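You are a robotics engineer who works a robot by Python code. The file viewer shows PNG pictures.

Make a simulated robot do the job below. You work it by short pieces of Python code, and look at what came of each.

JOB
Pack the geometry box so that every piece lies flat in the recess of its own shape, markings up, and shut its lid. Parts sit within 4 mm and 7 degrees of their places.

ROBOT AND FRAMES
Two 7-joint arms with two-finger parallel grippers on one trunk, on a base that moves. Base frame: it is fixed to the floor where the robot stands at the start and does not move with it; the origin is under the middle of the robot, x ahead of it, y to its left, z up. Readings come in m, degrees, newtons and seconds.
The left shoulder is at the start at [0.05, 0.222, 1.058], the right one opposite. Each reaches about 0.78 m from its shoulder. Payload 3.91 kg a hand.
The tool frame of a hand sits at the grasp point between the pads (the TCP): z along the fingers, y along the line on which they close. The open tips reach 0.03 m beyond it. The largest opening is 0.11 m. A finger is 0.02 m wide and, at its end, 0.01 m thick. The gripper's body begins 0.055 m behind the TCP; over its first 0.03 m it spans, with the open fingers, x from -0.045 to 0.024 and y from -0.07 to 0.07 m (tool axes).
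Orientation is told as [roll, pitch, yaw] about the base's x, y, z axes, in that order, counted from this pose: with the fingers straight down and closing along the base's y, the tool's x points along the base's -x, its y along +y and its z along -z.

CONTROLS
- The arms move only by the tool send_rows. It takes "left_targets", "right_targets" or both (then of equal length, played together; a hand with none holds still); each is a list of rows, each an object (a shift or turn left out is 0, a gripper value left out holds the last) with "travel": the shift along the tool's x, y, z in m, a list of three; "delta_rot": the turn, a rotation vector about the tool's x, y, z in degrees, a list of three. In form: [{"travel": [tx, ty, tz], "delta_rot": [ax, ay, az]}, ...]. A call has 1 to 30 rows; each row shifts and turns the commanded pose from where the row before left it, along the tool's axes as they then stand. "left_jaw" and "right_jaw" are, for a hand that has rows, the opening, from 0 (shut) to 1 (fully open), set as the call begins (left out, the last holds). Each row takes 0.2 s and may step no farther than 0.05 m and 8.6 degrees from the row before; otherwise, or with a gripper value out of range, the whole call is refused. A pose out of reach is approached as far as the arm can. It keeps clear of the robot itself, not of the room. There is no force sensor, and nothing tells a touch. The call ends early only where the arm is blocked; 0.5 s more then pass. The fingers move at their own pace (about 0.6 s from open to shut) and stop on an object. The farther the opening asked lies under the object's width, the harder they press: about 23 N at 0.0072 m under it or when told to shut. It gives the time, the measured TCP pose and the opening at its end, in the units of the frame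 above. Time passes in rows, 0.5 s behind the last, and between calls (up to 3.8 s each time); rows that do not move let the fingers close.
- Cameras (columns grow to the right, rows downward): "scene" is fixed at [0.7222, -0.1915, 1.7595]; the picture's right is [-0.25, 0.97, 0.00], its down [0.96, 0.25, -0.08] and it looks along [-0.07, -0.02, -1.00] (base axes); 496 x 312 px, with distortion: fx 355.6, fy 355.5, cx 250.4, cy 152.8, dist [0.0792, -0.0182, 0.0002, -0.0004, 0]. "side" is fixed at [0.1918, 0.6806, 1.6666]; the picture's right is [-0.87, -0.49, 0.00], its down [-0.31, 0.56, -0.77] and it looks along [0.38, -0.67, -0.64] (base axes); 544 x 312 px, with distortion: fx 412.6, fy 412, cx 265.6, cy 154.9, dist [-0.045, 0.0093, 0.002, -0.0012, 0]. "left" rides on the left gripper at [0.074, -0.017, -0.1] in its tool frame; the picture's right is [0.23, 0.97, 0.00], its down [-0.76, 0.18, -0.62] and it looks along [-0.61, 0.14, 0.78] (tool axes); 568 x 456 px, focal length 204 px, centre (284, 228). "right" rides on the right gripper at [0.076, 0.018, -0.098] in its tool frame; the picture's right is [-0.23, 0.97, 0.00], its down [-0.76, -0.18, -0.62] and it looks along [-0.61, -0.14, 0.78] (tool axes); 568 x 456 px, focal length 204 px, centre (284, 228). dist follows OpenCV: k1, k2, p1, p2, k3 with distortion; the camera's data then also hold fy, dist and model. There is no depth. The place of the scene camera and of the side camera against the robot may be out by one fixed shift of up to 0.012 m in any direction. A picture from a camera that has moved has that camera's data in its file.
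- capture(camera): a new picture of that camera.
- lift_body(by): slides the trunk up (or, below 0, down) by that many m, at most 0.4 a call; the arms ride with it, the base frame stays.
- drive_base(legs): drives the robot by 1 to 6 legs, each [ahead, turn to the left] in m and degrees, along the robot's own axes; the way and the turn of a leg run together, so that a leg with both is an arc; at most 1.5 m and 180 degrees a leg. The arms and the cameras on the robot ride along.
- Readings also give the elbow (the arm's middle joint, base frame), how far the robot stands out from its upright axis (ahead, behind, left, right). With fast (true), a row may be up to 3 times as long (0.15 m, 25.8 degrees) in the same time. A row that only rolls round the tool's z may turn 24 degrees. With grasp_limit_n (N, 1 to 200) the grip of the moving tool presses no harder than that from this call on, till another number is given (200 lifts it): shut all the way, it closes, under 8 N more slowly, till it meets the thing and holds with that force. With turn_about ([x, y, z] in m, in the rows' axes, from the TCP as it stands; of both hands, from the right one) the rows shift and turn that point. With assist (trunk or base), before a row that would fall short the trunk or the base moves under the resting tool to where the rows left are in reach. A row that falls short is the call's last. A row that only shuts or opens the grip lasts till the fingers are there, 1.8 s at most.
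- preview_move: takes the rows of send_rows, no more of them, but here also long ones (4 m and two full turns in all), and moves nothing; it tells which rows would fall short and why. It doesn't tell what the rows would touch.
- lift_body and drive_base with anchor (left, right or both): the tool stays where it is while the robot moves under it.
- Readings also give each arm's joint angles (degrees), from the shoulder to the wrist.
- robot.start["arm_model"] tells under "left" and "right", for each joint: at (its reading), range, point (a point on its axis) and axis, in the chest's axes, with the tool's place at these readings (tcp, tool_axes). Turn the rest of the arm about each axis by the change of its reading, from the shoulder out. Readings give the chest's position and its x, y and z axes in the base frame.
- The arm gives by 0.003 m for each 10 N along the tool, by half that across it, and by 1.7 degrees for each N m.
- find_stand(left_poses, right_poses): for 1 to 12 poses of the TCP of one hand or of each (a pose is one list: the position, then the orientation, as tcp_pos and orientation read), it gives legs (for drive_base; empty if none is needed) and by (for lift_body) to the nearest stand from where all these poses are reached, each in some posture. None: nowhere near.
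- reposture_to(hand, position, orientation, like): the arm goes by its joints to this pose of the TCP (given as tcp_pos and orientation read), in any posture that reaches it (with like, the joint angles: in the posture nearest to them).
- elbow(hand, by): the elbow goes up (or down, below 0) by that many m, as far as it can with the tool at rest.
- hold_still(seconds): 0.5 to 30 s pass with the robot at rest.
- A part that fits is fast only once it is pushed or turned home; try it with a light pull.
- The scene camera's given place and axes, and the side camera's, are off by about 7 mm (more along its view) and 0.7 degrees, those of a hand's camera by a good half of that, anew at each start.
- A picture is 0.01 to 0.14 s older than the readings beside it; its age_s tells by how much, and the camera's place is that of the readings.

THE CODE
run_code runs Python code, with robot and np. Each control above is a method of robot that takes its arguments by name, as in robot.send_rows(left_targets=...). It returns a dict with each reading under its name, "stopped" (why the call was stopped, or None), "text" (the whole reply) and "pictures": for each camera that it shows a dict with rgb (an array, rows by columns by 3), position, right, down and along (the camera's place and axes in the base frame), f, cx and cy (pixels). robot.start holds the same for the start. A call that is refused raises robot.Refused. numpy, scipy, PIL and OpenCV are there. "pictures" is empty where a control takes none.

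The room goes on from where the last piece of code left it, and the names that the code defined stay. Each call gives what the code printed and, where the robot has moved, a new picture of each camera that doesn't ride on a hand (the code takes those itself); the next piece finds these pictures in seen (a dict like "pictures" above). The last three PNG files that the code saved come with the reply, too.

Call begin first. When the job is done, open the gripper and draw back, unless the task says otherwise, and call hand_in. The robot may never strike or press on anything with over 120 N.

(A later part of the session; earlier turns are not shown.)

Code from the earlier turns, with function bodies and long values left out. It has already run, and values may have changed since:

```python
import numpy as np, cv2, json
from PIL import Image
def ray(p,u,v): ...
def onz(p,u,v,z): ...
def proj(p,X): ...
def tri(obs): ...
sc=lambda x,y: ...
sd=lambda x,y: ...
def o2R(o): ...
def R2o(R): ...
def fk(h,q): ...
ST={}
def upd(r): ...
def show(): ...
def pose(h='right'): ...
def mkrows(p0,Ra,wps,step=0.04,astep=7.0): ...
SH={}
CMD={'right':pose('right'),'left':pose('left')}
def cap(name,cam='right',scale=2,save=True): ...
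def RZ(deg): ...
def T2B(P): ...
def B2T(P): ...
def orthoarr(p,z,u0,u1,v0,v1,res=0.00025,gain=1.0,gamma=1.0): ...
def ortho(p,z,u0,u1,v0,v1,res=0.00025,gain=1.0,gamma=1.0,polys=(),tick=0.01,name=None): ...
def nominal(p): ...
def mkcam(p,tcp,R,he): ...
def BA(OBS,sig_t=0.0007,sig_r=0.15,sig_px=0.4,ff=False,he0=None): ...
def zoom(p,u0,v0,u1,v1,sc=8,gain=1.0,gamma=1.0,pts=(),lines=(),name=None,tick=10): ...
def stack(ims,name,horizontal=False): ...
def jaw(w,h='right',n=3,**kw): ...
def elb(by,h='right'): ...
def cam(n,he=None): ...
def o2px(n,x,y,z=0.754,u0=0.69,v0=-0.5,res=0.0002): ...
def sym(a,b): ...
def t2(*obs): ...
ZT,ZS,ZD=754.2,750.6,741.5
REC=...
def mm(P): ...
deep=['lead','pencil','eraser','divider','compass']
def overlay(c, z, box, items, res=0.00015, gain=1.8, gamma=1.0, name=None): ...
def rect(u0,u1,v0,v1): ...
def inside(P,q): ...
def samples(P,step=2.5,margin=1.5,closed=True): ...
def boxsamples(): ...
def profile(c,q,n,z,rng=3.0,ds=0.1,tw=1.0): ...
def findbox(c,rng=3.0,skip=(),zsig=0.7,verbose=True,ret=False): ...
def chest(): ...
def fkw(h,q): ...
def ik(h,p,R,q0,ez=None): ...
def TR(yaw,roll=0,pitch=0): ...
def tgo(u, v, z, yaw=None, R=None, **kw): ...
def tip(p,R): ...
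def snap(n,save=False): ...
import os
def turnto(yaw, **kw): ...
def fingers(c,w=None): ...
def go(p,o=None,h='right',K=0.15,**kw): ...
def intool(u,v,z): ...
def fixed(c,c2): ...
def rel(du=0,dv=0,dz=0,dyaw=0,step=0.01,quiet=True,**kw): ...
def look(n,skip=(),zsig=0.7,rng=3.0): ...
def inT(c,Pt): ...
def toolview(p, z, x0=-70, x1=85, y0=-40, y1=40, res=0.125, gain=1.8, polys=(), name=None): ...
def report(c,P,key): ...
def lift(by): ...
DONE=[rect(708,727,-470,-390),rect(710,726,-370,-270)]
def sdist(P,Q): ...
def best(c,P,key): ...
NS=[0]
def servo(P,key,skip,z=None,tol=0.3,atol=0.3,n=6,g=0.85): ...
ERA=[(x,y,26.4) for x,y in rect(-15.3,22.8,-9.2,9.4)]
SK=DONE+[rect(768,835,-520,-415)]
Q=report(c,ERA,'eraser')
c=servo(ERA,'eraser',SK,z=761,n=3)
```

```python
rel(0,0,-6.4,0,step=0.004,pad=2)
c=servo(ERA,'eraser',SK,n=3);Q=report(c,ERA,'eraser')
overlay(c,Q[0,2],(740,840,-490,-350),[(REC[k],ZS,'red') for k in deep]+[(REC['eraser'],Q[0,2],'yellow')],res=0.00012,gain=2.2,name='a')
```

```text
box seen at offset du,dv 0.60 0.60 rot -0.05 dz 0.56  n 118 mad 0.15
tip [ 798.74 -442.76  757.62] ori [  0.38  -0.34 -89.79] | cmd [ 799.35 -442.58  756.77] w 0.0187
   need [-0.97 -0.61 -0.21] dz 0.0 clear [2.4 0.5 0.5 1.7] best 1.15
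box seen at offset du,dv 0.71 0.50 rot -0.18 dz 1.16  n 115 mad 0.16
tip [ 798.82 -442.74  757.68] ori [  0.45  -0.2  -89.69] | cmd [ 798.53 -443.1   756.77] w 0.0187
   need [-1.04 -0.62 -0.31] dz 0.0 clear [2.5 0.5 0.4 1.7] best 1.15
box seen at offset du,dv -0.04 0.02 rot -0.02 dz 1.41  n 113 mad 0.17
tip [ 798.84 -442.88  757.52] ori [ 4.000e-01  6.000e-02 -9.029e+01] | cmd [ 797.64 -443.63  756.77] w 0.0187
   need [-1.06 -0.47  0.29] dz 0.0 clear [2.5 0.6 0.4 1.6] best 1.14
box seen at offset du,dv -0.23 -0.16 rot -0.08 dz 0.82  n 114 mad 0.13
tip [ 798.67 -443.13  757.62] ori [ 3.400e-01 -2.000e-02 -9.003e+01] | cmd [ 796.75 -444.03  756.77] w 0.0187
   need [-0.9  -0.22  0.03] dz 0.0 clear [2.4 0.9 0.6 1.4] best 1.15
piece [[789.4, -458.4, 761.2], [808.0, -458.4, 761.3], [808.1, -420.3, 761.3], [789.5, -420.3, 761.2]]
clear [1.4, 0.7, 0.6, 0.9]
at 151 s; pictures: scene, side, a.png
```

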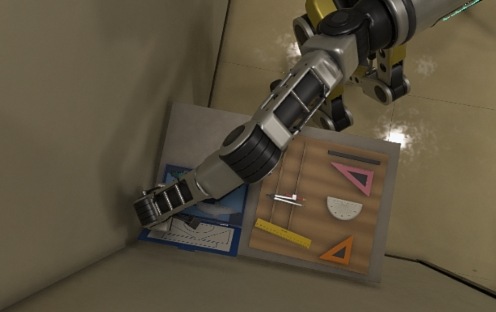

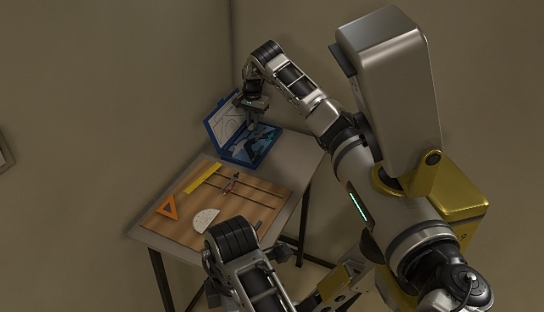

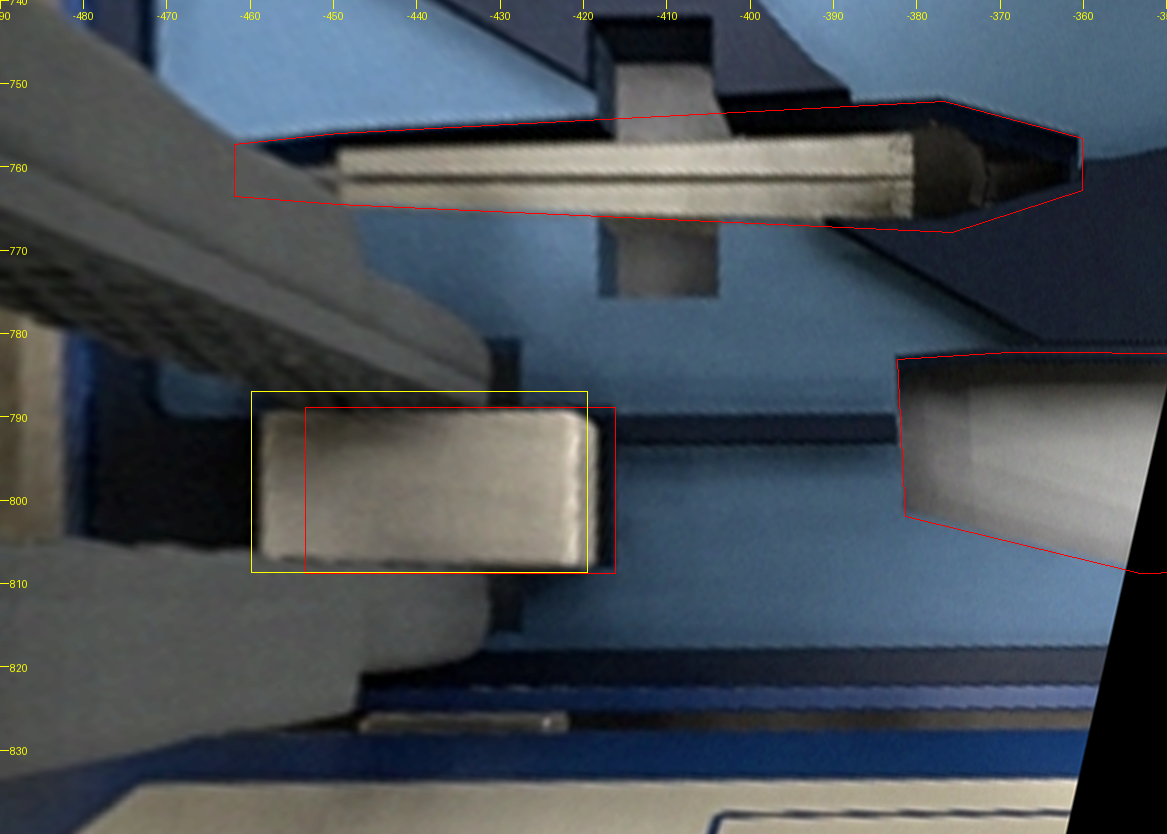

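```python
rel(1.2,0.6,5.5,0,step=0.004,pad=2)
c=servo(ERA,'eraser',SK,n=3);Q=report(c,ERA,'eraser')
stack([toolview(SH[n],26.4,x0=-30,x1=40,y0=-30,y1=30,polys=[(rect(-15.3,22.8,-9.2,9.4),'red')],res=0.1) for n in('e5','v%d'%NS[0])],'a',True)
overlay(cam('b4'),ZT,(770,830,-475,-405),[(REC['eraser'],ZT,'yellow')],res=0.00008,gain=3,gamma=0.8,name='b')
overlay(cam('d11'),ZT,(770,830,-475,-405),[(REC['eraser'],ZT,'yellow')],res=0.00008,gain=3,gamma=0.8,name='c')
stack([Image.open('b.png'),overlay(cam('b3'),ZT,(770,830,-475,-405),[(REC['eraser'],ZT,'yellow')],res=0.00008,gain=3,gamma=0.8)],'b',True);os.remove('c.png')
```

```text
box seen at offset du,dv 0.94 1.01 rot -0.23 dz 2.25  n 118 mad 0.16
tip [ 796.64 -444.14  759.28] ori [-1.000e-02 -7.000e-02 -9.012e+01] | cmd [ 797.95 -443.43  762.27] w 0.0187
   need [1.12 0.79 0.12] dz 0.0 clear [0.4 1.9 2.6 0.3] best 1.14
box seen at offset du,dv 0.72 0.72 rot -0.16 dz 2.50  n 110 mad 0.15
tip [ 797.96 -442.97  759.25] ori [-7.000e-02 -2.000e-02 -9.011e+01] | cmd [ 798.9  -442.76  762.27] w 0.0187
   need [-0.22 -0.38  0.11] dz 0.0 clear [1.7 0.8 1.3 1.5] best 1.15
box seen at offset du,dv 0.80 0.20 rot -0.15 dz 1.69  n 114 mad 0.15
tip [ 797.85 -443.32  760.35] ori [-2.000e-02 -1.000e-02 -9.018e+01] | cmd [ 798.71 -443.08  762.27] w 0.0187
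   need [-0.11 -0.03  0.18] dz 0.0 clear [1.6 1.1 1.4 1.1] best 1.15
piece [[788.6, -458.6, 764.0], [807.2, -458.7, 763.9], [807.3, -420.6, 763.9], [788.7, -420.5, 763.9]]
clear [1.2, 1.1, 1.2, 1.1]
at 153 s; pictures: scene, side, a.png, b.png
```

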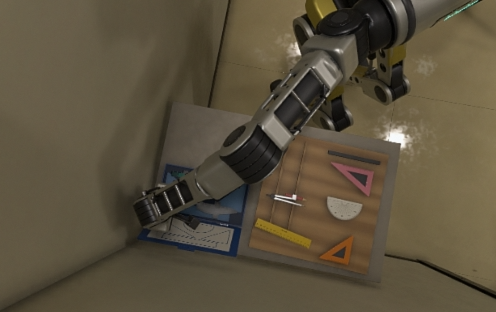

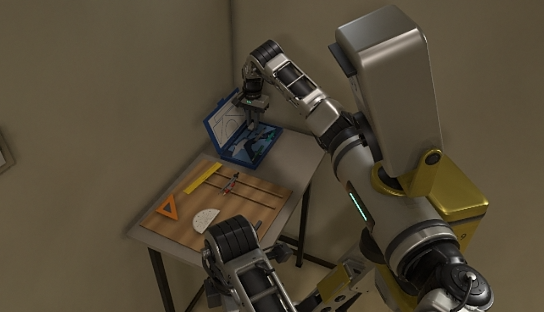

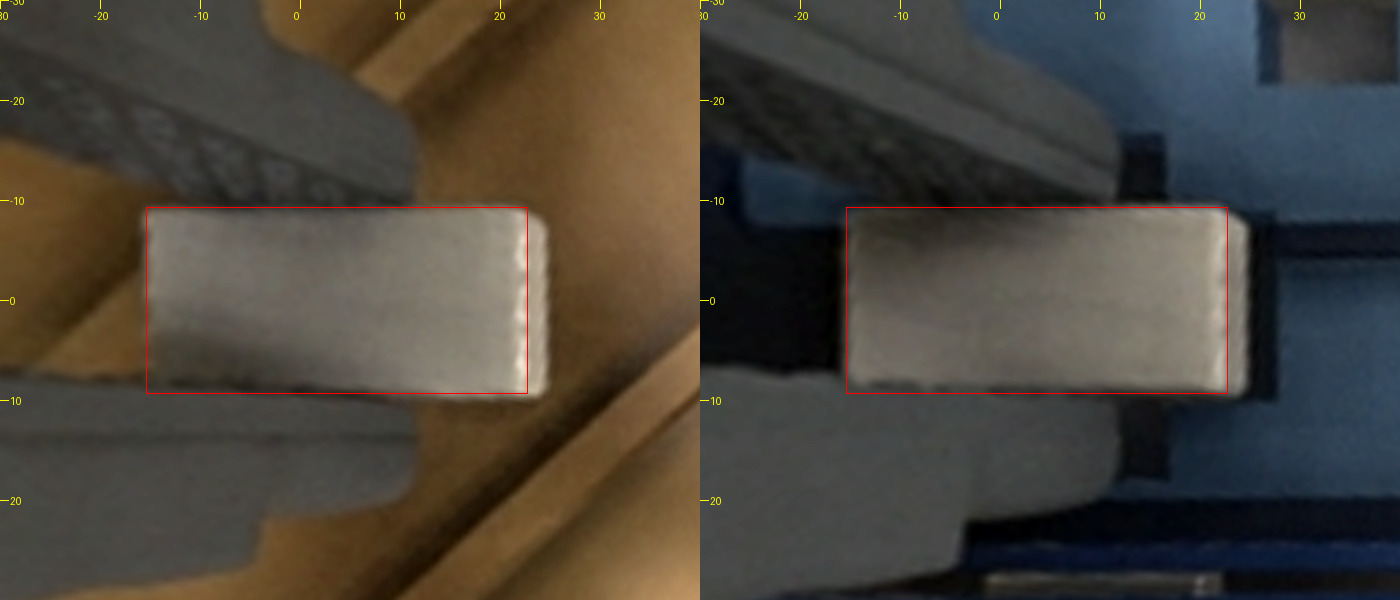

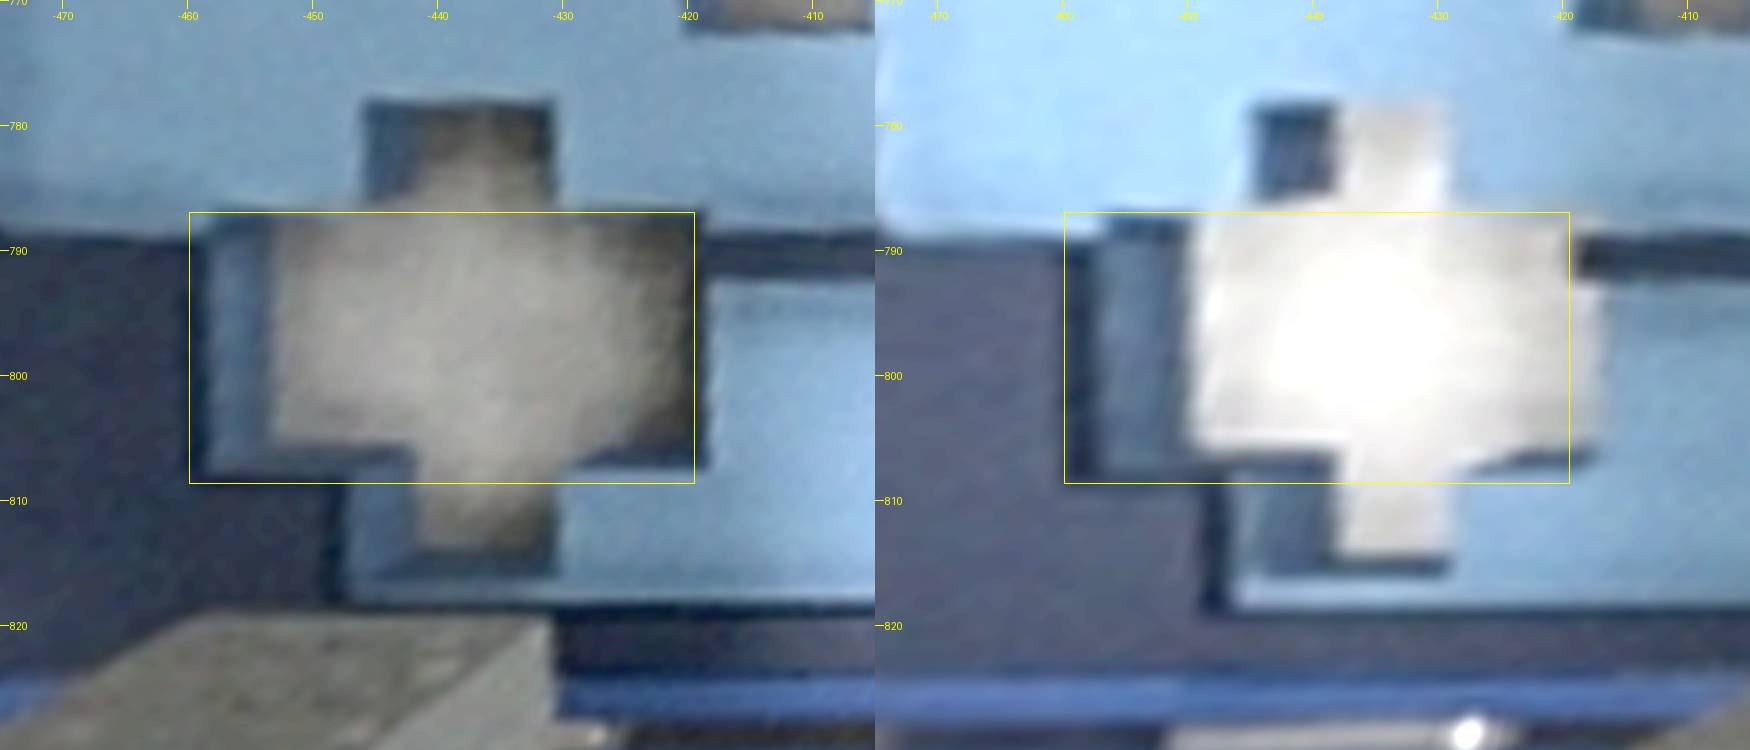

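```python
ERA=[(x,y,26.4) for x,y in rect(-15.4,22.9,-9.4,9.9)]
def descend(P,key,skip,zend,dz=1.2,g=0.8,nmax=12):
    last=None
    for i in range(nmax):
        NS[0]+=1;c=look('v%d'%NS[0],skip=skip);x,now,bst=best(c,P,key);z=tip(c['tcp'],c['R'])[2]
        print('   need',x.round(2),'clear',now.round(1))
        ok=max(abs(x[:2]))<0.4 and abs(x[2])<0.45
        left=tip(*CMD['right'])[2]-zend
        if ok and left<0.05: break
        if max(abs(x[:2]))>4: print('too large');break
        rel(g*x[0],g*x[1],-min(dz,max(left,0)) if max(abs(x[:2]))<0.6 else 0,g*x[2]*0.7,pad=2)
    return c
c=descend(ERA,'eraser',SK,757.0)
Q=report(c,ERA,'eraser')
overlay(c,Q[0,2],(740,840,-490,-350),[(REC[k],ZS,'red') for k in deep]+[(REC['eraser'],Q[0,2],'yellow')],res=0.00012,gain=2.2,name='a')
```

```text
box seen at offset du,dv 0.81 0.39 rot -0.11 dz 1.73  n 113 mad 0.14
tip [ 797.8  -443.53  760.31] ori [-2.000e-02 -1.000e-02 -9.022e+01] | cmd [ 798.71 -443.08  762.27] w 0.0187
   need [-0.19  0.18  0.22] clear [1.3 1.2 0.9 0.8]
box seen at offset du,dv 0.85 0.69 rot -0.19 dz 1.45  n 99 mad 0.16
tip [ 797.05 -443.16  758.89] ori [-4.00e-02 -1.00e-02 -8.97e+01] | cmd [ 798.57 -442.93  761.07] w 0.0187
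   need [ 0.55 -0.19 -0.3 ] clear [0.5 0.8 1.7 1.2]
box seen at offset du,dv 0.75 0.60 rot -0.27 dz 1.66  n 109 mad 0.14
tip [ 798.04 -442.96  757.86] ori [-3.000e-02 -4.000e-02 -8.958e+01] | cmd [ 799.   -443.09  759.87] w 0.0187
   need [-0.45 -0.39 -0.42] clear [1.5 0.6 0.6 1.4]
box seen at offset du,dv 1.33 0.80 rot -0.27 dz 1.55  n 117 mad 0.19
tip [ 798.27 -443.86  756.12] ori [-6.00e-02  1.00e-02 -9.01e+01] | cmd [ 798.64 -443.4   758.67] w 0.0187
   need [-0.67  0.51  0.1 ] clear [1.8 1.5 0.5 0.5]
box seen at offset du,dv 1.30 0.55 rot -0.16 dz 2.15  n 111 mad 0.15
tip [ 796.9  -443.07  756.14] ori [-5.000e-02  3.000e-02 -9.023e+01] | cmd [ 798.11 -442.99  758.67] w 0.0187
   need [ 0.68 -0.27  0.23] clear [0.4 0.7 1.8 1.3]
box seen at offset du,dv 1.35 -0.07 rot -0.31 dz 2.02  n 116 mad 0.15
tip [ 798.14 -442.69  756.28] ori [-7.000e-02 -5.000e-02 -9.008e+01] | cmd [ 798.65 -443.21  758.67] w 0.0187
   need [-0.54 -0.67  0.08] clear [1.7 0.4 0.6 1.7]
box seen at offset du,dv 0.58 -0.06 rot -0.31 dz 1.80  n 111 mad 0.16
tip [ 797.3  -443.89  756.2 ] ori [-5.000e-02 -7.000e-02 -9.008e+01] | cmd [ 798.22 -443.74  758.67] w 0.0187
   need [0.31 0.53 0.08] clear [0.9 1.6 1.5 0.5]
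box seen at offset du,dv 1.10 0.59 rot -0.24 dz 2.24  n 109 mad 0.16
tip [ 797.39 -443.72  754.9 ] ori [-7.000e-02 -7.000e-02 -9.011e+01] | cmd [ 798.47 -443.31  757.47] w 0.0187
   need [0.2  0.37 0.11] clear [1.  1.4 1.4 0.7]
box seen at offset du,dv 1.30 1.03 rot -0.11 dz 2.05  n 118 mad 0.13
tip [ 797.07 -443.83  754.82] ori [ 7.000e-02 -1.500e-01 -8.976e+01] | cmd [ 798.63 -443.02  757.  ] w 0.0187
   need [ 0.53  0.47 -0.24] clear [0.6 1.5 1.7 0.5]
box seen at offset du,dv 1.33 1.15 rot -0.06 dz 1.46  n 123 mad 0.15
tip [ 797.04 -443.49  754.94] ori [ 6.000e-02 -1.300e-01 -8.981e+01] | cmd [ 799.06 -442.64  757.  ] w 0.0187
   need [ 0.57  0.12 -0.19] clear [0.6 1.1 1.7 0.9]
box seen at offset du,dv 1.12 0.89 rot -0.02 dz 1.84  n 119 mad 0.14
tip [ 797.34 -442.86  754.83] ori [-4.000e-02 -2.000e-01 -9.046e+01] | cmd [ 799.51 -442.54  757.  ] w 0.0184
   need [ 0.26 -0.52  0.46] clear [0.8 0.5 1.3 1.5]
box seen at offset du,dv 0.55 0.55 rot -0.15 dz 1.79  n 102 mad 0.14
tip [ 798.22 -442.56  755.04] ori [ -0.17   0.29 -89.75] | cmd [ 799.72 -442.96  757.  ] w 0.0184
   need [-0.63 -0.77 -0.25] clear [1.7 0.2 0.5 1.8]
piece [[788.9, -458.0, 758.6], [808.2, -457.9, 758.5], [808.0, -419.6, 758.7], [788.7, -419.7, 758.8]]
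clear [1.8, 0.5, 0.2, 0.3]
at 161 s; pictures: scene, side, a.png
```

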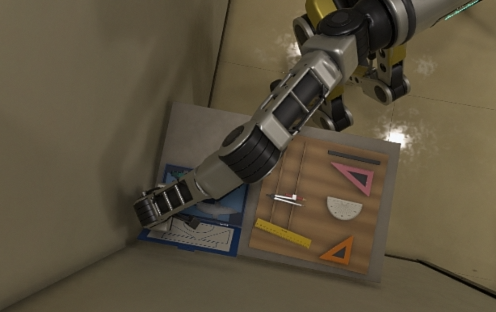

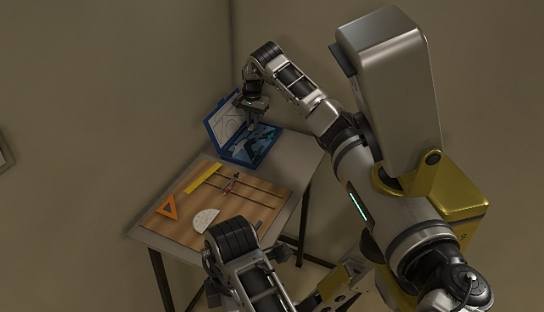

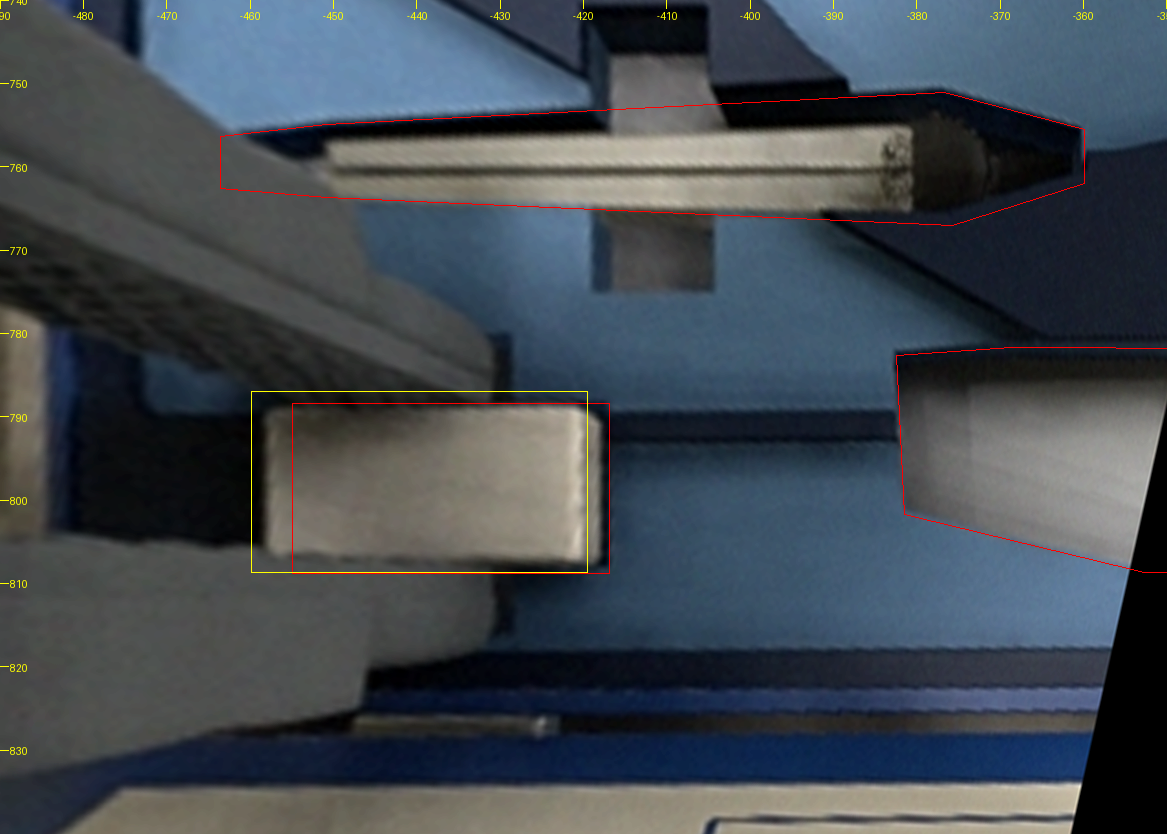

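```python
c=servo(ERA,'eraser',SK,n=2,tol=0.5,atol=0.6,g=0.5)
print(jaw(0.0235,n=4))
rel(dz=20)
rel(du=-25,dv=35,dz=20,jaw=0.05/0.11,step=0.02,pad=2)
DONE.append(rect(785,811,-462,-417))
c=look('e7',skip=DONE)
overlay(c,749.5,(740,840,-490,-350),[(REC['eraser'],749.5,'yellow')],res=0.00012,gain=2.0,name='a')
```

```text
box seen at offset du,dv 0.39 0.31 rot -0.17 dz 1.90  n 121 mad 0.14
tip [ 798.36 -442.66  754.95] ori [ -0.16   0.33 -89.67] | cmd [ 799.21 -443.58  757.  ] w 0.0184
   need [-0.77 -0.67 -0.33] dz 0.0 clear [1.8 0.3 0.3 1.7] best 1.05
box seen at offset du,dv 0.59 -0.18 rot -0.25 dz 1.26  n 96 mad 0.11
tip [ 797.99 -443.35  754.93] ori [  0.1   -0.13 -90.16] | cmd [ 798.83 -443.91  757.  ] w 0.0184
   need [-0.36 -0.01  0.16] dz 0.0 clear [1.5 1.  0.8 1. ] best 1.04
0.0233
box seen at offset du,dv 0.06 -0.05 rot 0.06 dz 0.07  n 130 mad 0.20
tip [ 773.75 -409.31  796.72] ori [ -0.    -0.11 -90.49] | cmd [ 773.83 -408.91  797.  ] w 0.0503
at 165 s; pictures: scene, side, a.png
```

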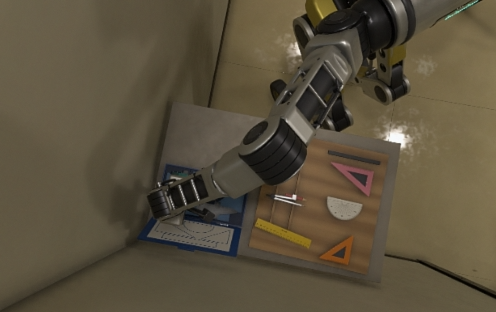

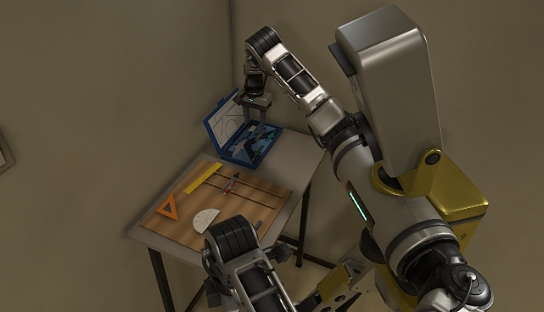

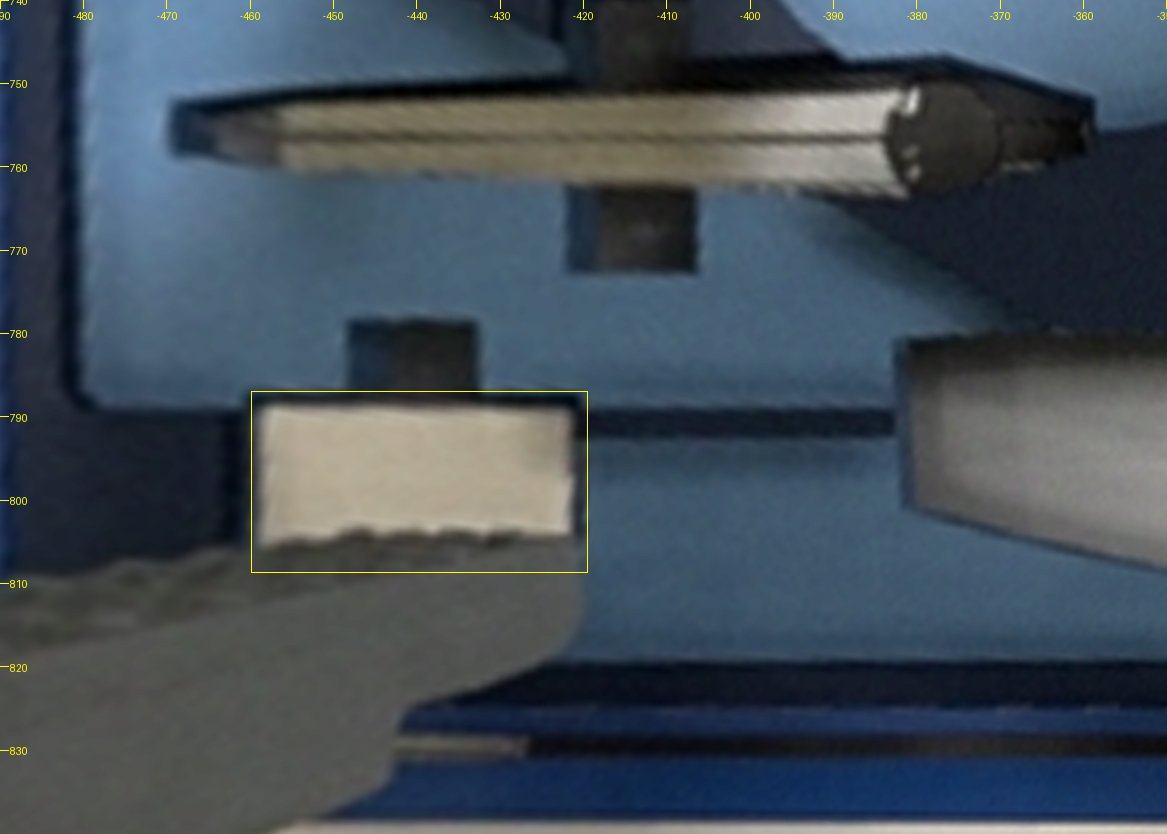

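```python
tgo(740,-280,815,yaw=-90,quiet=True)
tgo(724,-139,800,yaw=-93.8,jaw=0.06/0.11)
c=snap('k0')
tgo(724.5,-139,775,yaw=-93.8,step=0.015,pad=2)
c=snap('k1');print(tip(c['tcp'],c['R']),c['w'])
stack([overlay(cam(n),757,(700,755,-210,-70),[],res=0.0001,gain=1.6) for n in('k0','k1')],'a')
```

```text
Traceback (most recent call last):
  File "code56", line 3, in <module>
    tgo(724,-139,800,yaw=-93.8,jaw=0.06/0.11)
    ~~~^^^^^^^^^^^^^^^^^^^^^^^^^^^^^^^^^^^^^^
  File "code23", line 15, in tgo
    return go(T2B([u,v,z])/1000-R[:,2]*0.03,R,**kw)
  File "code26", line 3, in go
    r=_go(p,o,h,**kw)
  File "code8", line 15, in go
    raise RuntimeError('PREVIEW: '+pv['text'])
RuntimeError: PREVIEW: right hand would fall short: row 1, 2, 3, 4 (row 1: joint 2, 5 at its end (1 is at the shoulder); short by 0.011 m and 0.0 degrees; another posture of the arm reaches the last pose; with assist the robot looks for a place from which the rows are in reach)
at 166 s; pictures: scene, side
```

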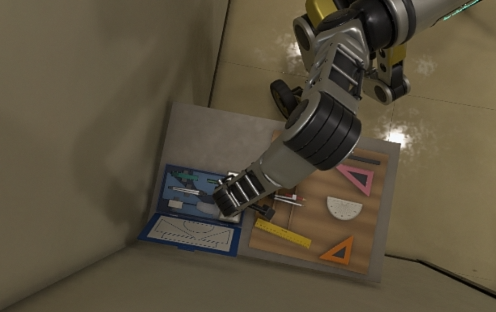

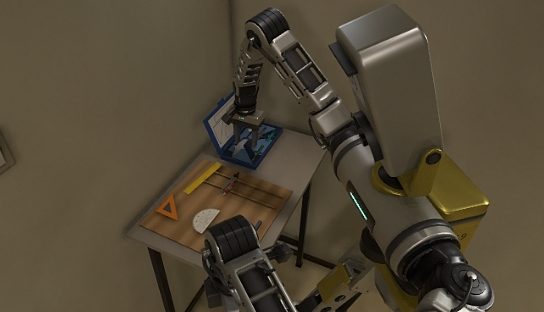

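```python
show()
def plan_rp(p,o,q0,ez):
    q,e,el=ik('right',np.array(p),o2R(o),q0,ez=ez);print(q,e,el)
    qa=np.array(ST['right_joint angles'])
    for t in np.linspace(0,1,7):
        a,B,pts=fkw('right',qa+(q-qa)*t);print(tip(a,B).round(),R2o(B).round(0),pts[3].round(3))
    return q
p=CMD['right'][0]
for tgt in([0.72,-0.24,0.93],[0.70,-0.25,0.90],[0.74,-0.23,0.92]):
    print(robot.preview_move(right_targets=mkrows(*CMD['right'],[(tgt,CMD['right'][1])]))['text'])
q=plan_rp([0.70,-0.12,0.93],[0,0,-89.6],[0,130,-40,113,-45,45,-60],1.27)
```

```text
{'stopped': None, 'clock': 166.5, 'right_tcp_pos': [0.7594, -0.2248, 0.844], 'right_orientation': [-0.1, -0.1, -85.6], 'right_grip_width': 0.0503, 'right_joint angles': [-33.0, 147.0, -58.9, 107.4, -153.8, -31.6, 43.9], 'right_elbow': [0.6284, -0.1201, 1.2704], 'robot x, y, heading': [0.2167, 0.0362, 44.4], 'chest position': [0.2144, 0.031, 1.0731]}
right hand would fall short: row 1, 2, 3 (row 1: joint 2, 5 at its end (1 is at the shoulder); short by 0.017 m and 0.0 degrees; another posture of the arm reaches the last pose; with assist the robot looks for a place from which the rows are in reach)
right hand would fall short: row 1, 2, 3 (row 1: joint 2, 5 at its end (1 is at the shoulder); short by 0.01 m and 0.0 degrees; another posture of the arm reaches the last pose; with assist the robot looks for a place from which the rows are in reach)
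right hand would fall short: row 1, 2 (row 1: joint 2, 5 at its end (1 is at the shoulder); short by 0.026 m and 0.0 degrees; another posture of the arm reaches the last pose; with assist the robot looks for a place from which the rows are in reach)
[ 20.1 135.9 -42.3 126.5 -58.9  56.6 -44. ] 0.0 [ 0.518 -0.286  1.27 ]
[ 740. -279.  813.] [ -0.   0. -86.] [ 0.629 -0.12   1.269]
[ 799. -254.  828.] [ 17.   2. -86.] [ 0.61  -0.149  1.283]
[ 832. -247.  852.] [ 28.   1. -90.] [ 0.591 -0.178  1.291]
[ 833. -247.  870.] [ 31.  -1. -96.] [ 0.571 -0.207  1.293]
[ 805. -238.  879.] [ 26.  -3. -99.] [ 0.552 -0.235  1.29 ]
[ 755. -212.  884.] [ 15.  -4. -98.] [ 0.534 -0.262  1.282]
[ 689. -171.  900.] [ -0.  -0. -90.] [ 0.518 -0.286  1.27 ]
at 166 s; pictures: scene, side
```

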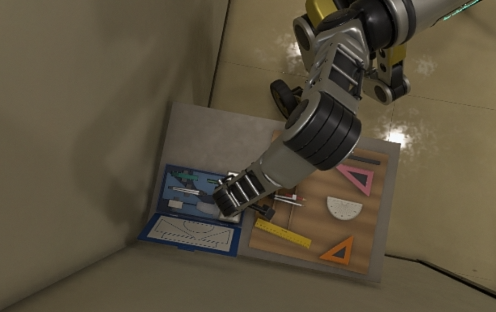

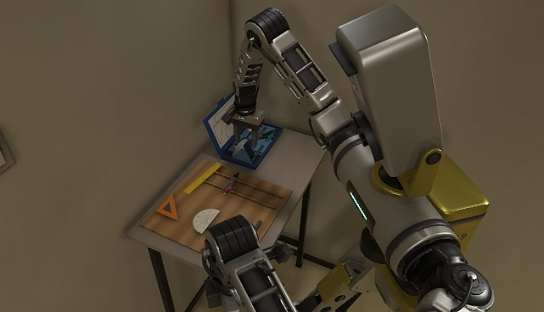

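```python
lift(0.11)
q=plan_rp([0.68,-0.12,1.02],[0,0,-89.6],[10,135,-42,126,-55,50,-44],1.39)
```

```text
None [0.2151, 0.0309, 1.1817] [0.759, -0.2229, 0.9531] [-0.426, 0.057]
[ 17.3 138.6 -44.9 131.7 -60.1  49.4 -42.5] 0.0 [ 0.516 -0.275  1.39 ]
[ 741. -279.  923.] [ -0.   0. -86.] [ 0.628 -0.124  1.379]
[ 791. -251.  935.] [ 16.   3. -86.] [ 0.61  -0.149  1.393]
[ 817. -241.  955.] [ 26.   2. -89.] [ 0.591 -0.175  1.401]
[ 815. -238.  970.] [ 28.   0. -94.] [ 0.571 -0.201  1.405]
[ 787. -229.  976.] [ 24.  -2. -97.] [ 0.552 -0.227  1.405]
[ 736. -206.  979.] [ 14.  -3. -96.] [ 0.534 -0.252  1.399]
[ 669. -170.  990.] [ -0.  -0. -90.] [ 0.516 -0.275  1.39 ]
at 168 s; pictures: scene, side
```

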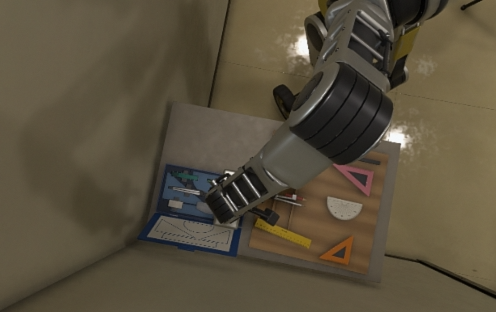

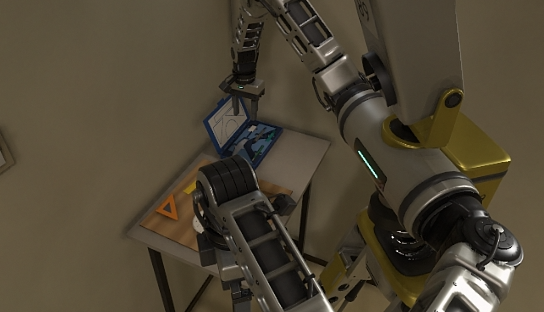

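```python
r=upd(robot.reposture_to(hand='right',position=[0.68,-0.12,1.02],orientation=[0,0,-89.6],like=[float(x) for x in q]));show()
CMD['right']=(np.array([0.68,-0.12,1.02]),o2R([0,0,-89.6]))
lift(-0.11)
tgo(724,-139,800,yaw=-93.8,jaw=0.06/0.11)
c=snap('k0')
tgo(724.5,-139,775,yaw=-93.8,step=0.015,pad=2)
c=snap('k1');print(tip(c['tcp'],c['R']),c['w'])
stack([overlay(cam(n),757,(700,755,-210,-70),[],res=0.0001,gain=1.6) for n in('k0','k1')],'a')
```

```text
{'stopped': None, 'clock': 171.1, 'right_tcp_pos': [0.6804, -0.1192, 1.0199], 'right_orientation': [0.0, -0.1, -89.6], 'right_grip_width': 0.0503, 'right_joint angles': [21.5, 135.2, -45.4, 131.8, -63.9, 53.5, -39.2], 'right_elbow': [0.5154, -0.2893, 1.3731], 'robot x, y, heading': [0.2167, 0.0362, 44.4], 'chest position': [0.2152, 0.0308, 1.1817]}
None [0.2155, 0.0306, 1.0738] [0.6795, -0.1206, 0.9108] [-0.316, 0.167]
r [0.7318, -0.0866, 0.8321] [-0.1, -0.1, -89.7] err [-0.4 -1.   2.1] [-0.1  0.1 -0.1] w 0.0603 q [2.3, 116.1, -33.1, 119.5, -78.4, 52.3, -28.6] elb [0.6067, -0.2781, 1.1954] cz 1.0738
r [0.7322, -0.0854, 0.8035] [0.0, 0.0, -89.7] err [-0.5  0.2 -1.5] [ 0.   0.  -0.1] w 0.0603 q [-1.8, 112.0, -32.0, 118.1, -83.7, 50.9, -26.0] elb [0.6178, -0.2772, 1.1783] cz 1.0738
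[ 724.15185473 -138.74738636  774.43772172] 0.0603
at 175 s; pictures: scene, side, a.png
```

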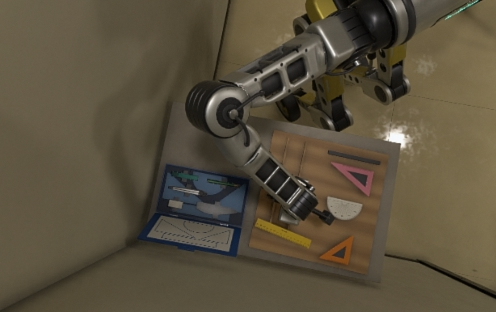

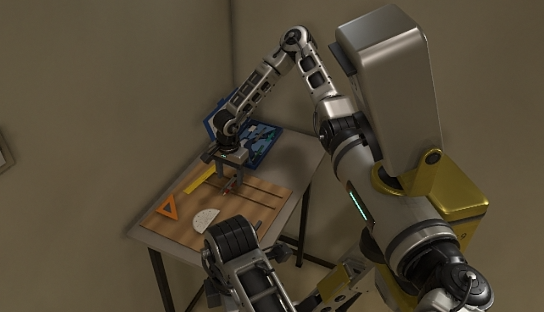

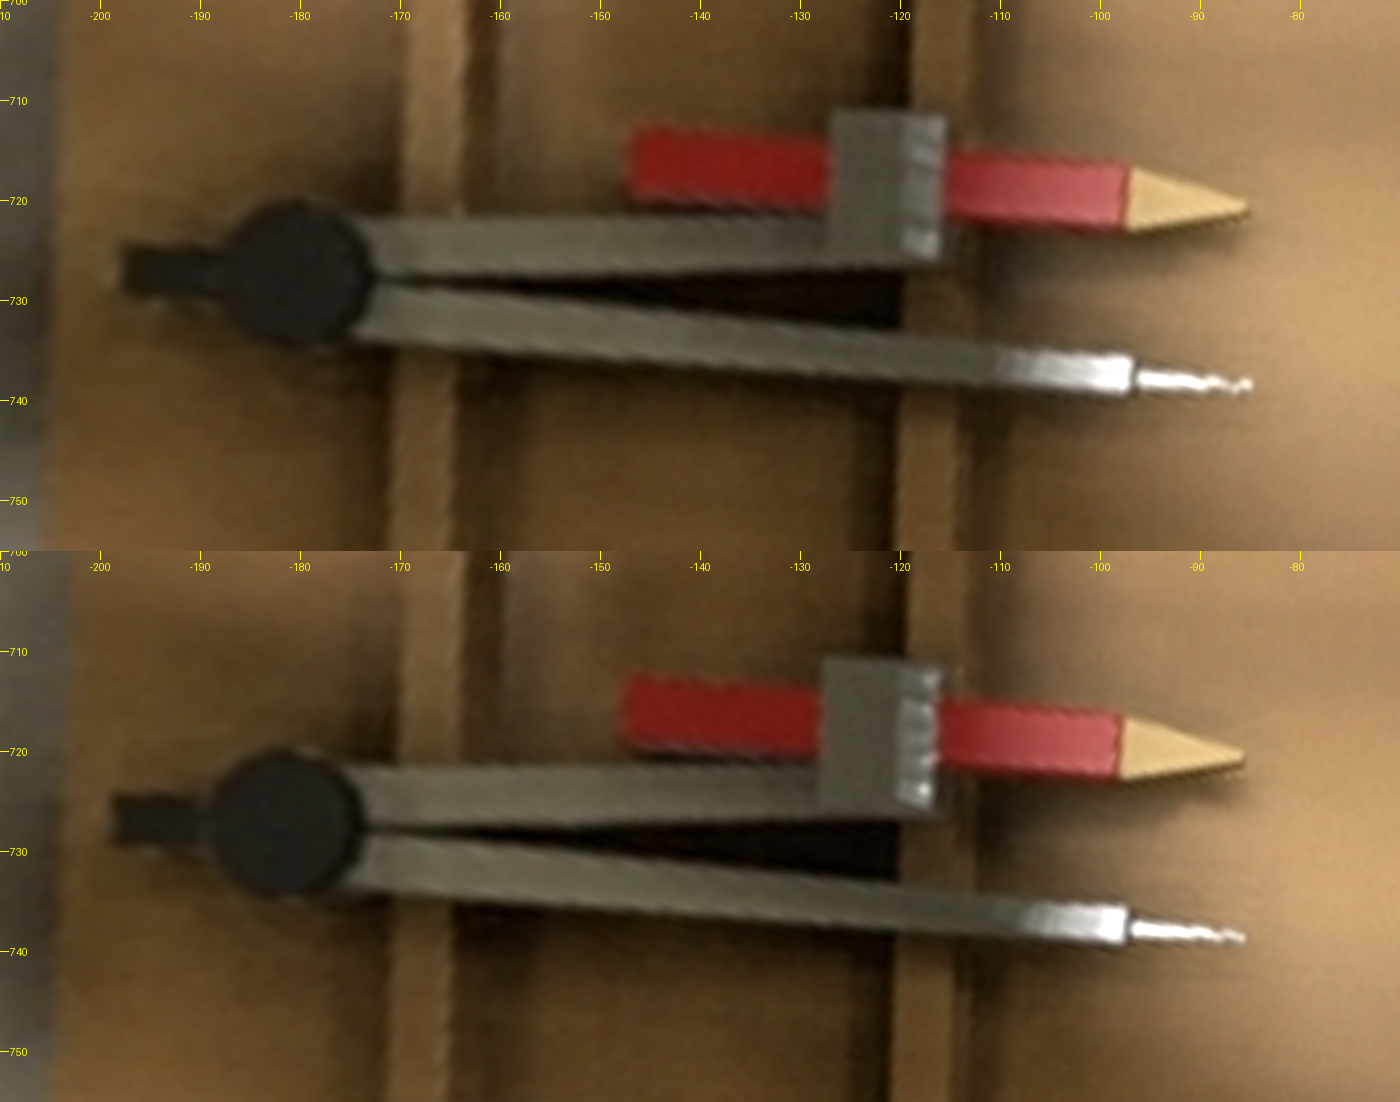

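```python
print(jaw(0.031,n=6))
rel(0.6,0,-14,0,pad=2)
c=snap('k2');print(tip(c['tcp'],c['R']),c['w'])
zt=tip(c['tcp'],c['R'])[2]
toolview(c,30+zt-757,y0=-25,y1=25,polys=[(rect(-10,10,-15.5,15.5),'red')],name='a')
```

```text
0.0311
[ 725.53557125 -138.66214501  760.8485272 ] 0.0311
at 179 s; pictures: scene, side, a.png
```

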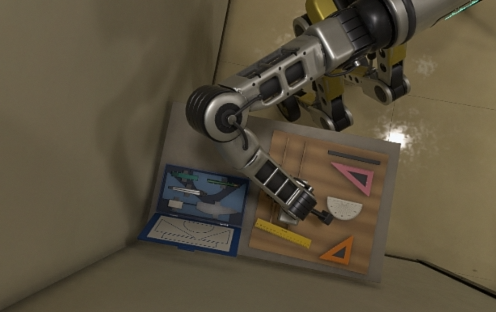

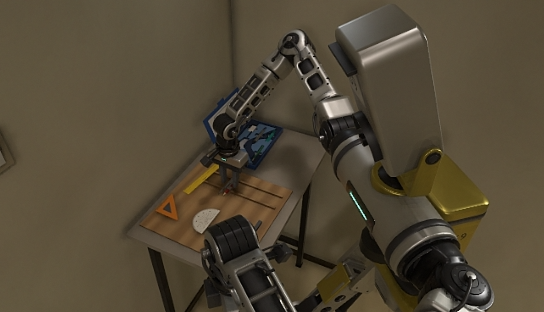

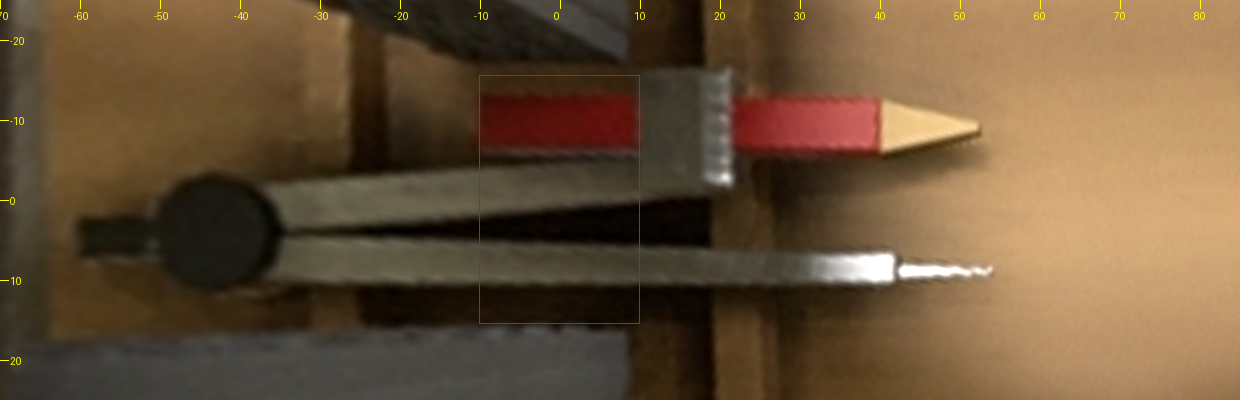

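```python
rel(-0.9,-0.9,0,0,pad=1)
rel(0,0,-8.8,0,step=0.005,pad=1)
c=snap('k3');print(tip(c['tcp'],c['R']),c['w'])
print(jaw(0,n=7,grasp_limit_n=12))
c=snap('k4')
rel(dz=30,pad=1)
c=snap('k5');print(tip(c['tcp'],c['R']),c['w'])
stack([toolview(SH[n],25,y0=-22,y1=22,polys=[(rect(-10,10,-11.5,11.5),'red')]) for n in('k3','k4','k5')],'a')
```

```text
[ 724.22320294 -139.55478885  751.86145895] 0.0311
0.0221
[ 724.43296554 -138.89145692  782.0109427 ] 0.0221
at 183 s; pictures: scene, side, a.png
```

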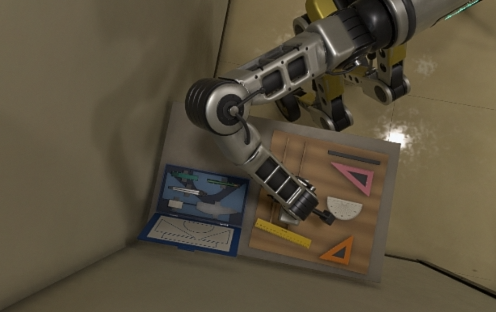

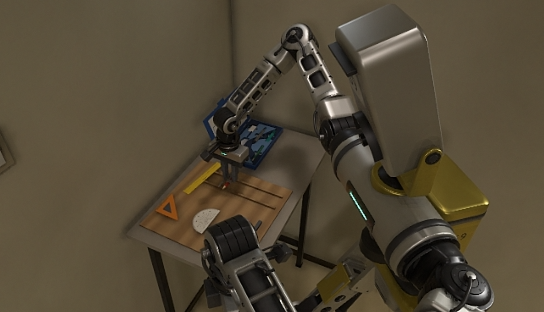

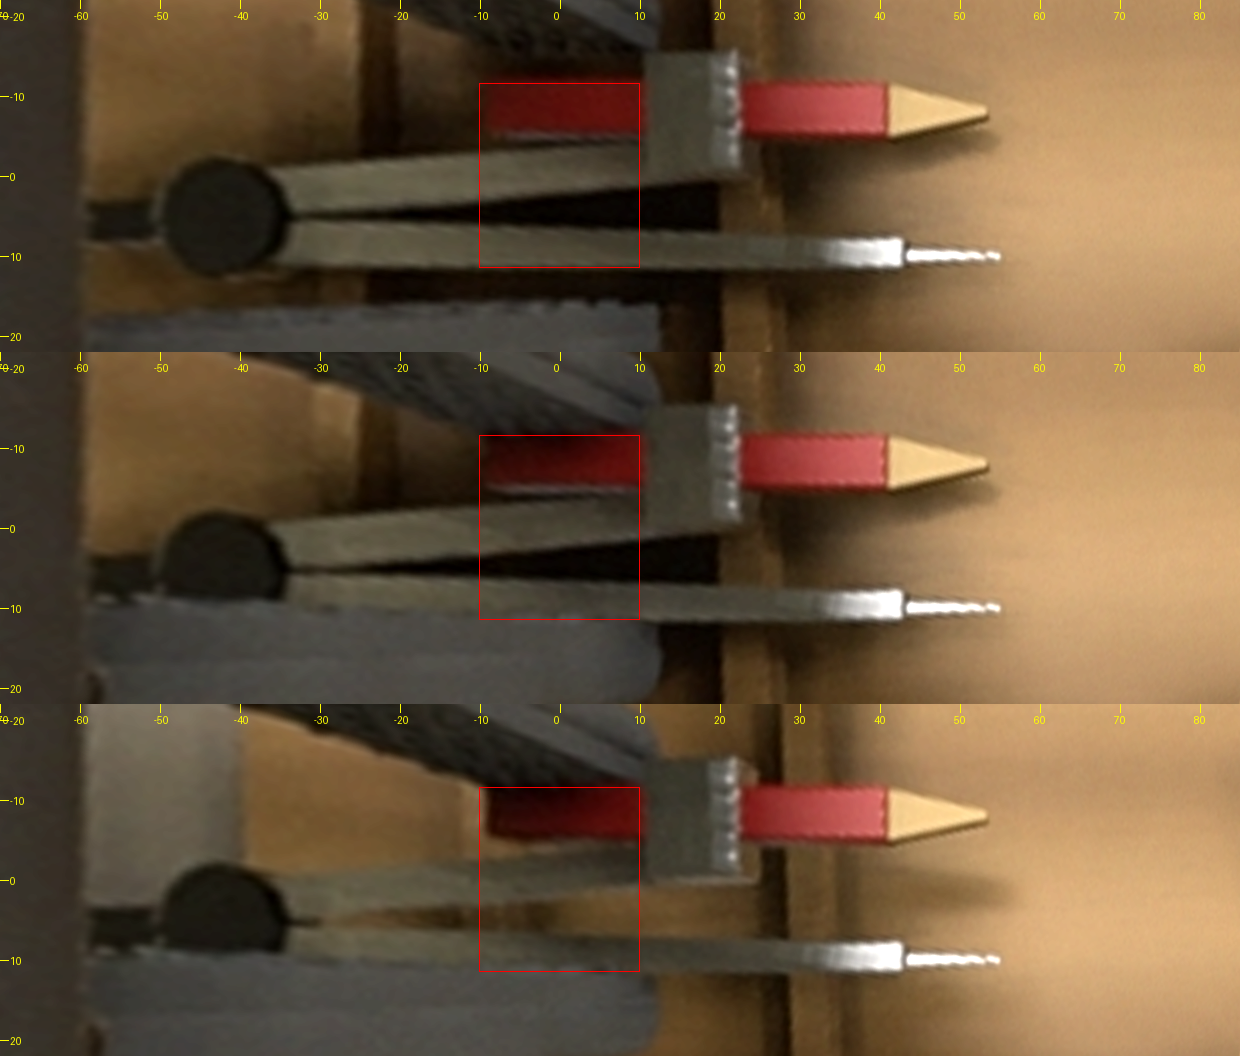

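```python
COM=[(54.9,9.95,26.5),(43,11.4,25),(-40.8,12.5,23.4),(-59.2,7.9,25),(-59.2,2.9,25),(-43,-1.8,23.4),(-7.9,-11.3,23.2),(12.06,-14.65,22.2),(23.4,-14.6,22.2),(41.4,-11.25,23.2),(53.5,-8.4,26.5)]
tgo(715,-139,820,quiet=True)
turnto(-270,d=-176.2)
tgo(750,-300,820,yaw=-270)
tgo(793.7,-326.6,795,yaw=-270,step=0.02)
tgo(793.7,-326.6,767,step=0.01,pad=2)
SK=DONE+[rect(765,830,-385,-200)]
c=look('k6',skip=SK);Q=report(c,COM,'compass');print(best(c,COM,'compass'))
overlay(c,Q[1,2],(740,840,-410,-245),[(REC[k],ZS,'red') for k in deep]+[(REC['compass'],Q[1,2],'yellow')],res=0.00012,gain=2.0,name='a')
```

```text
turn -176.2 None [0.7241, -0.0863, 0.8497] [-0.1, 0.1, 94.3] [-10.9, 134.6, -32.0, 122.1, -58.6, 35.3, 136.5] [0.6, -0.2109, 1.267]
r [0.7702, -0.2442, 0.8506] [0.0, 0.0, 94.4] err [0.2 0.1 0.6] [0.  0.  0.2] w 0.0221 q [11.0, 127.2, -61.8, 103.0, -50.4, 44.1, 100.8] elb [0.5651, -0.2857, 1.2367] cz 1.0739
r [0.8161, -0.2691, 0.8255] [0.0, 0.0, 94.4] err [ 0.6 -1.5  0.5] [0.  0.  0.2] w 0.0221 q [8.4, 117.3, -58.9, 87.8, -50.4, 48.8, 95.5] elb [0.5887, -0.2928, 1.1967] cz 1.0739
r [0.8167, -0.2666, 0.7949] [-0.1, 0.0, 94.4] err [ 1.2  1.  -2.1] [ 0.  -0.1  0.2] w 0.0221 q [7.9, 113.1, -59.4, 86.7, -53.7, 46.3, 97.5] elb [0.6012, -0.2942, 1.1775] cz 1.0741
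box seen at offset du,dv 0.41 -0.01 rot 0.37 dz 1.44  n 114 mad 0.22
tip [ 794.43 -326.01  764.29] ori [-7.000e-02  4.000e-02  8.988e+01] | cmd [ 793.89 -326.46  766.68] w 0.0221
piece [[784.4, -380.9, 767.8], [782.9, -369.0, 769.3], [782.0, -285.2, 770.8], [786.6, -266.8, 769.2], [791.6, -266.8, 769.2], [796.3, -283.0, 770.9], [805.7, -318.1, 771.1], [809.0, -338.1, 772.1], [809.0, -349.4, 772.1], [805.6, -367.4, 771.1], [802.7, -379.5, 767.8]]
clear [1.6, 3.1, 1.2, -0.2, -0.2, -0.1, -1.3, -0.7, -0.4, -0.9, -1.0]
(array([-1.55819804, -1.29305084, -0.99948489]), array([ 3.06551953,  1.79581091,  1.05725537, -0.21079727, -1.32565519,
       -0.69065198, -0.98904862,  1.61939484]), array([0.69108119, 0.84361745, 0.62252555, 0.955452  , 0.39742395,
       1.10922665, 0.93431035, 0.64723344]))
at 190 s; pictures: scene, side, a.png
```

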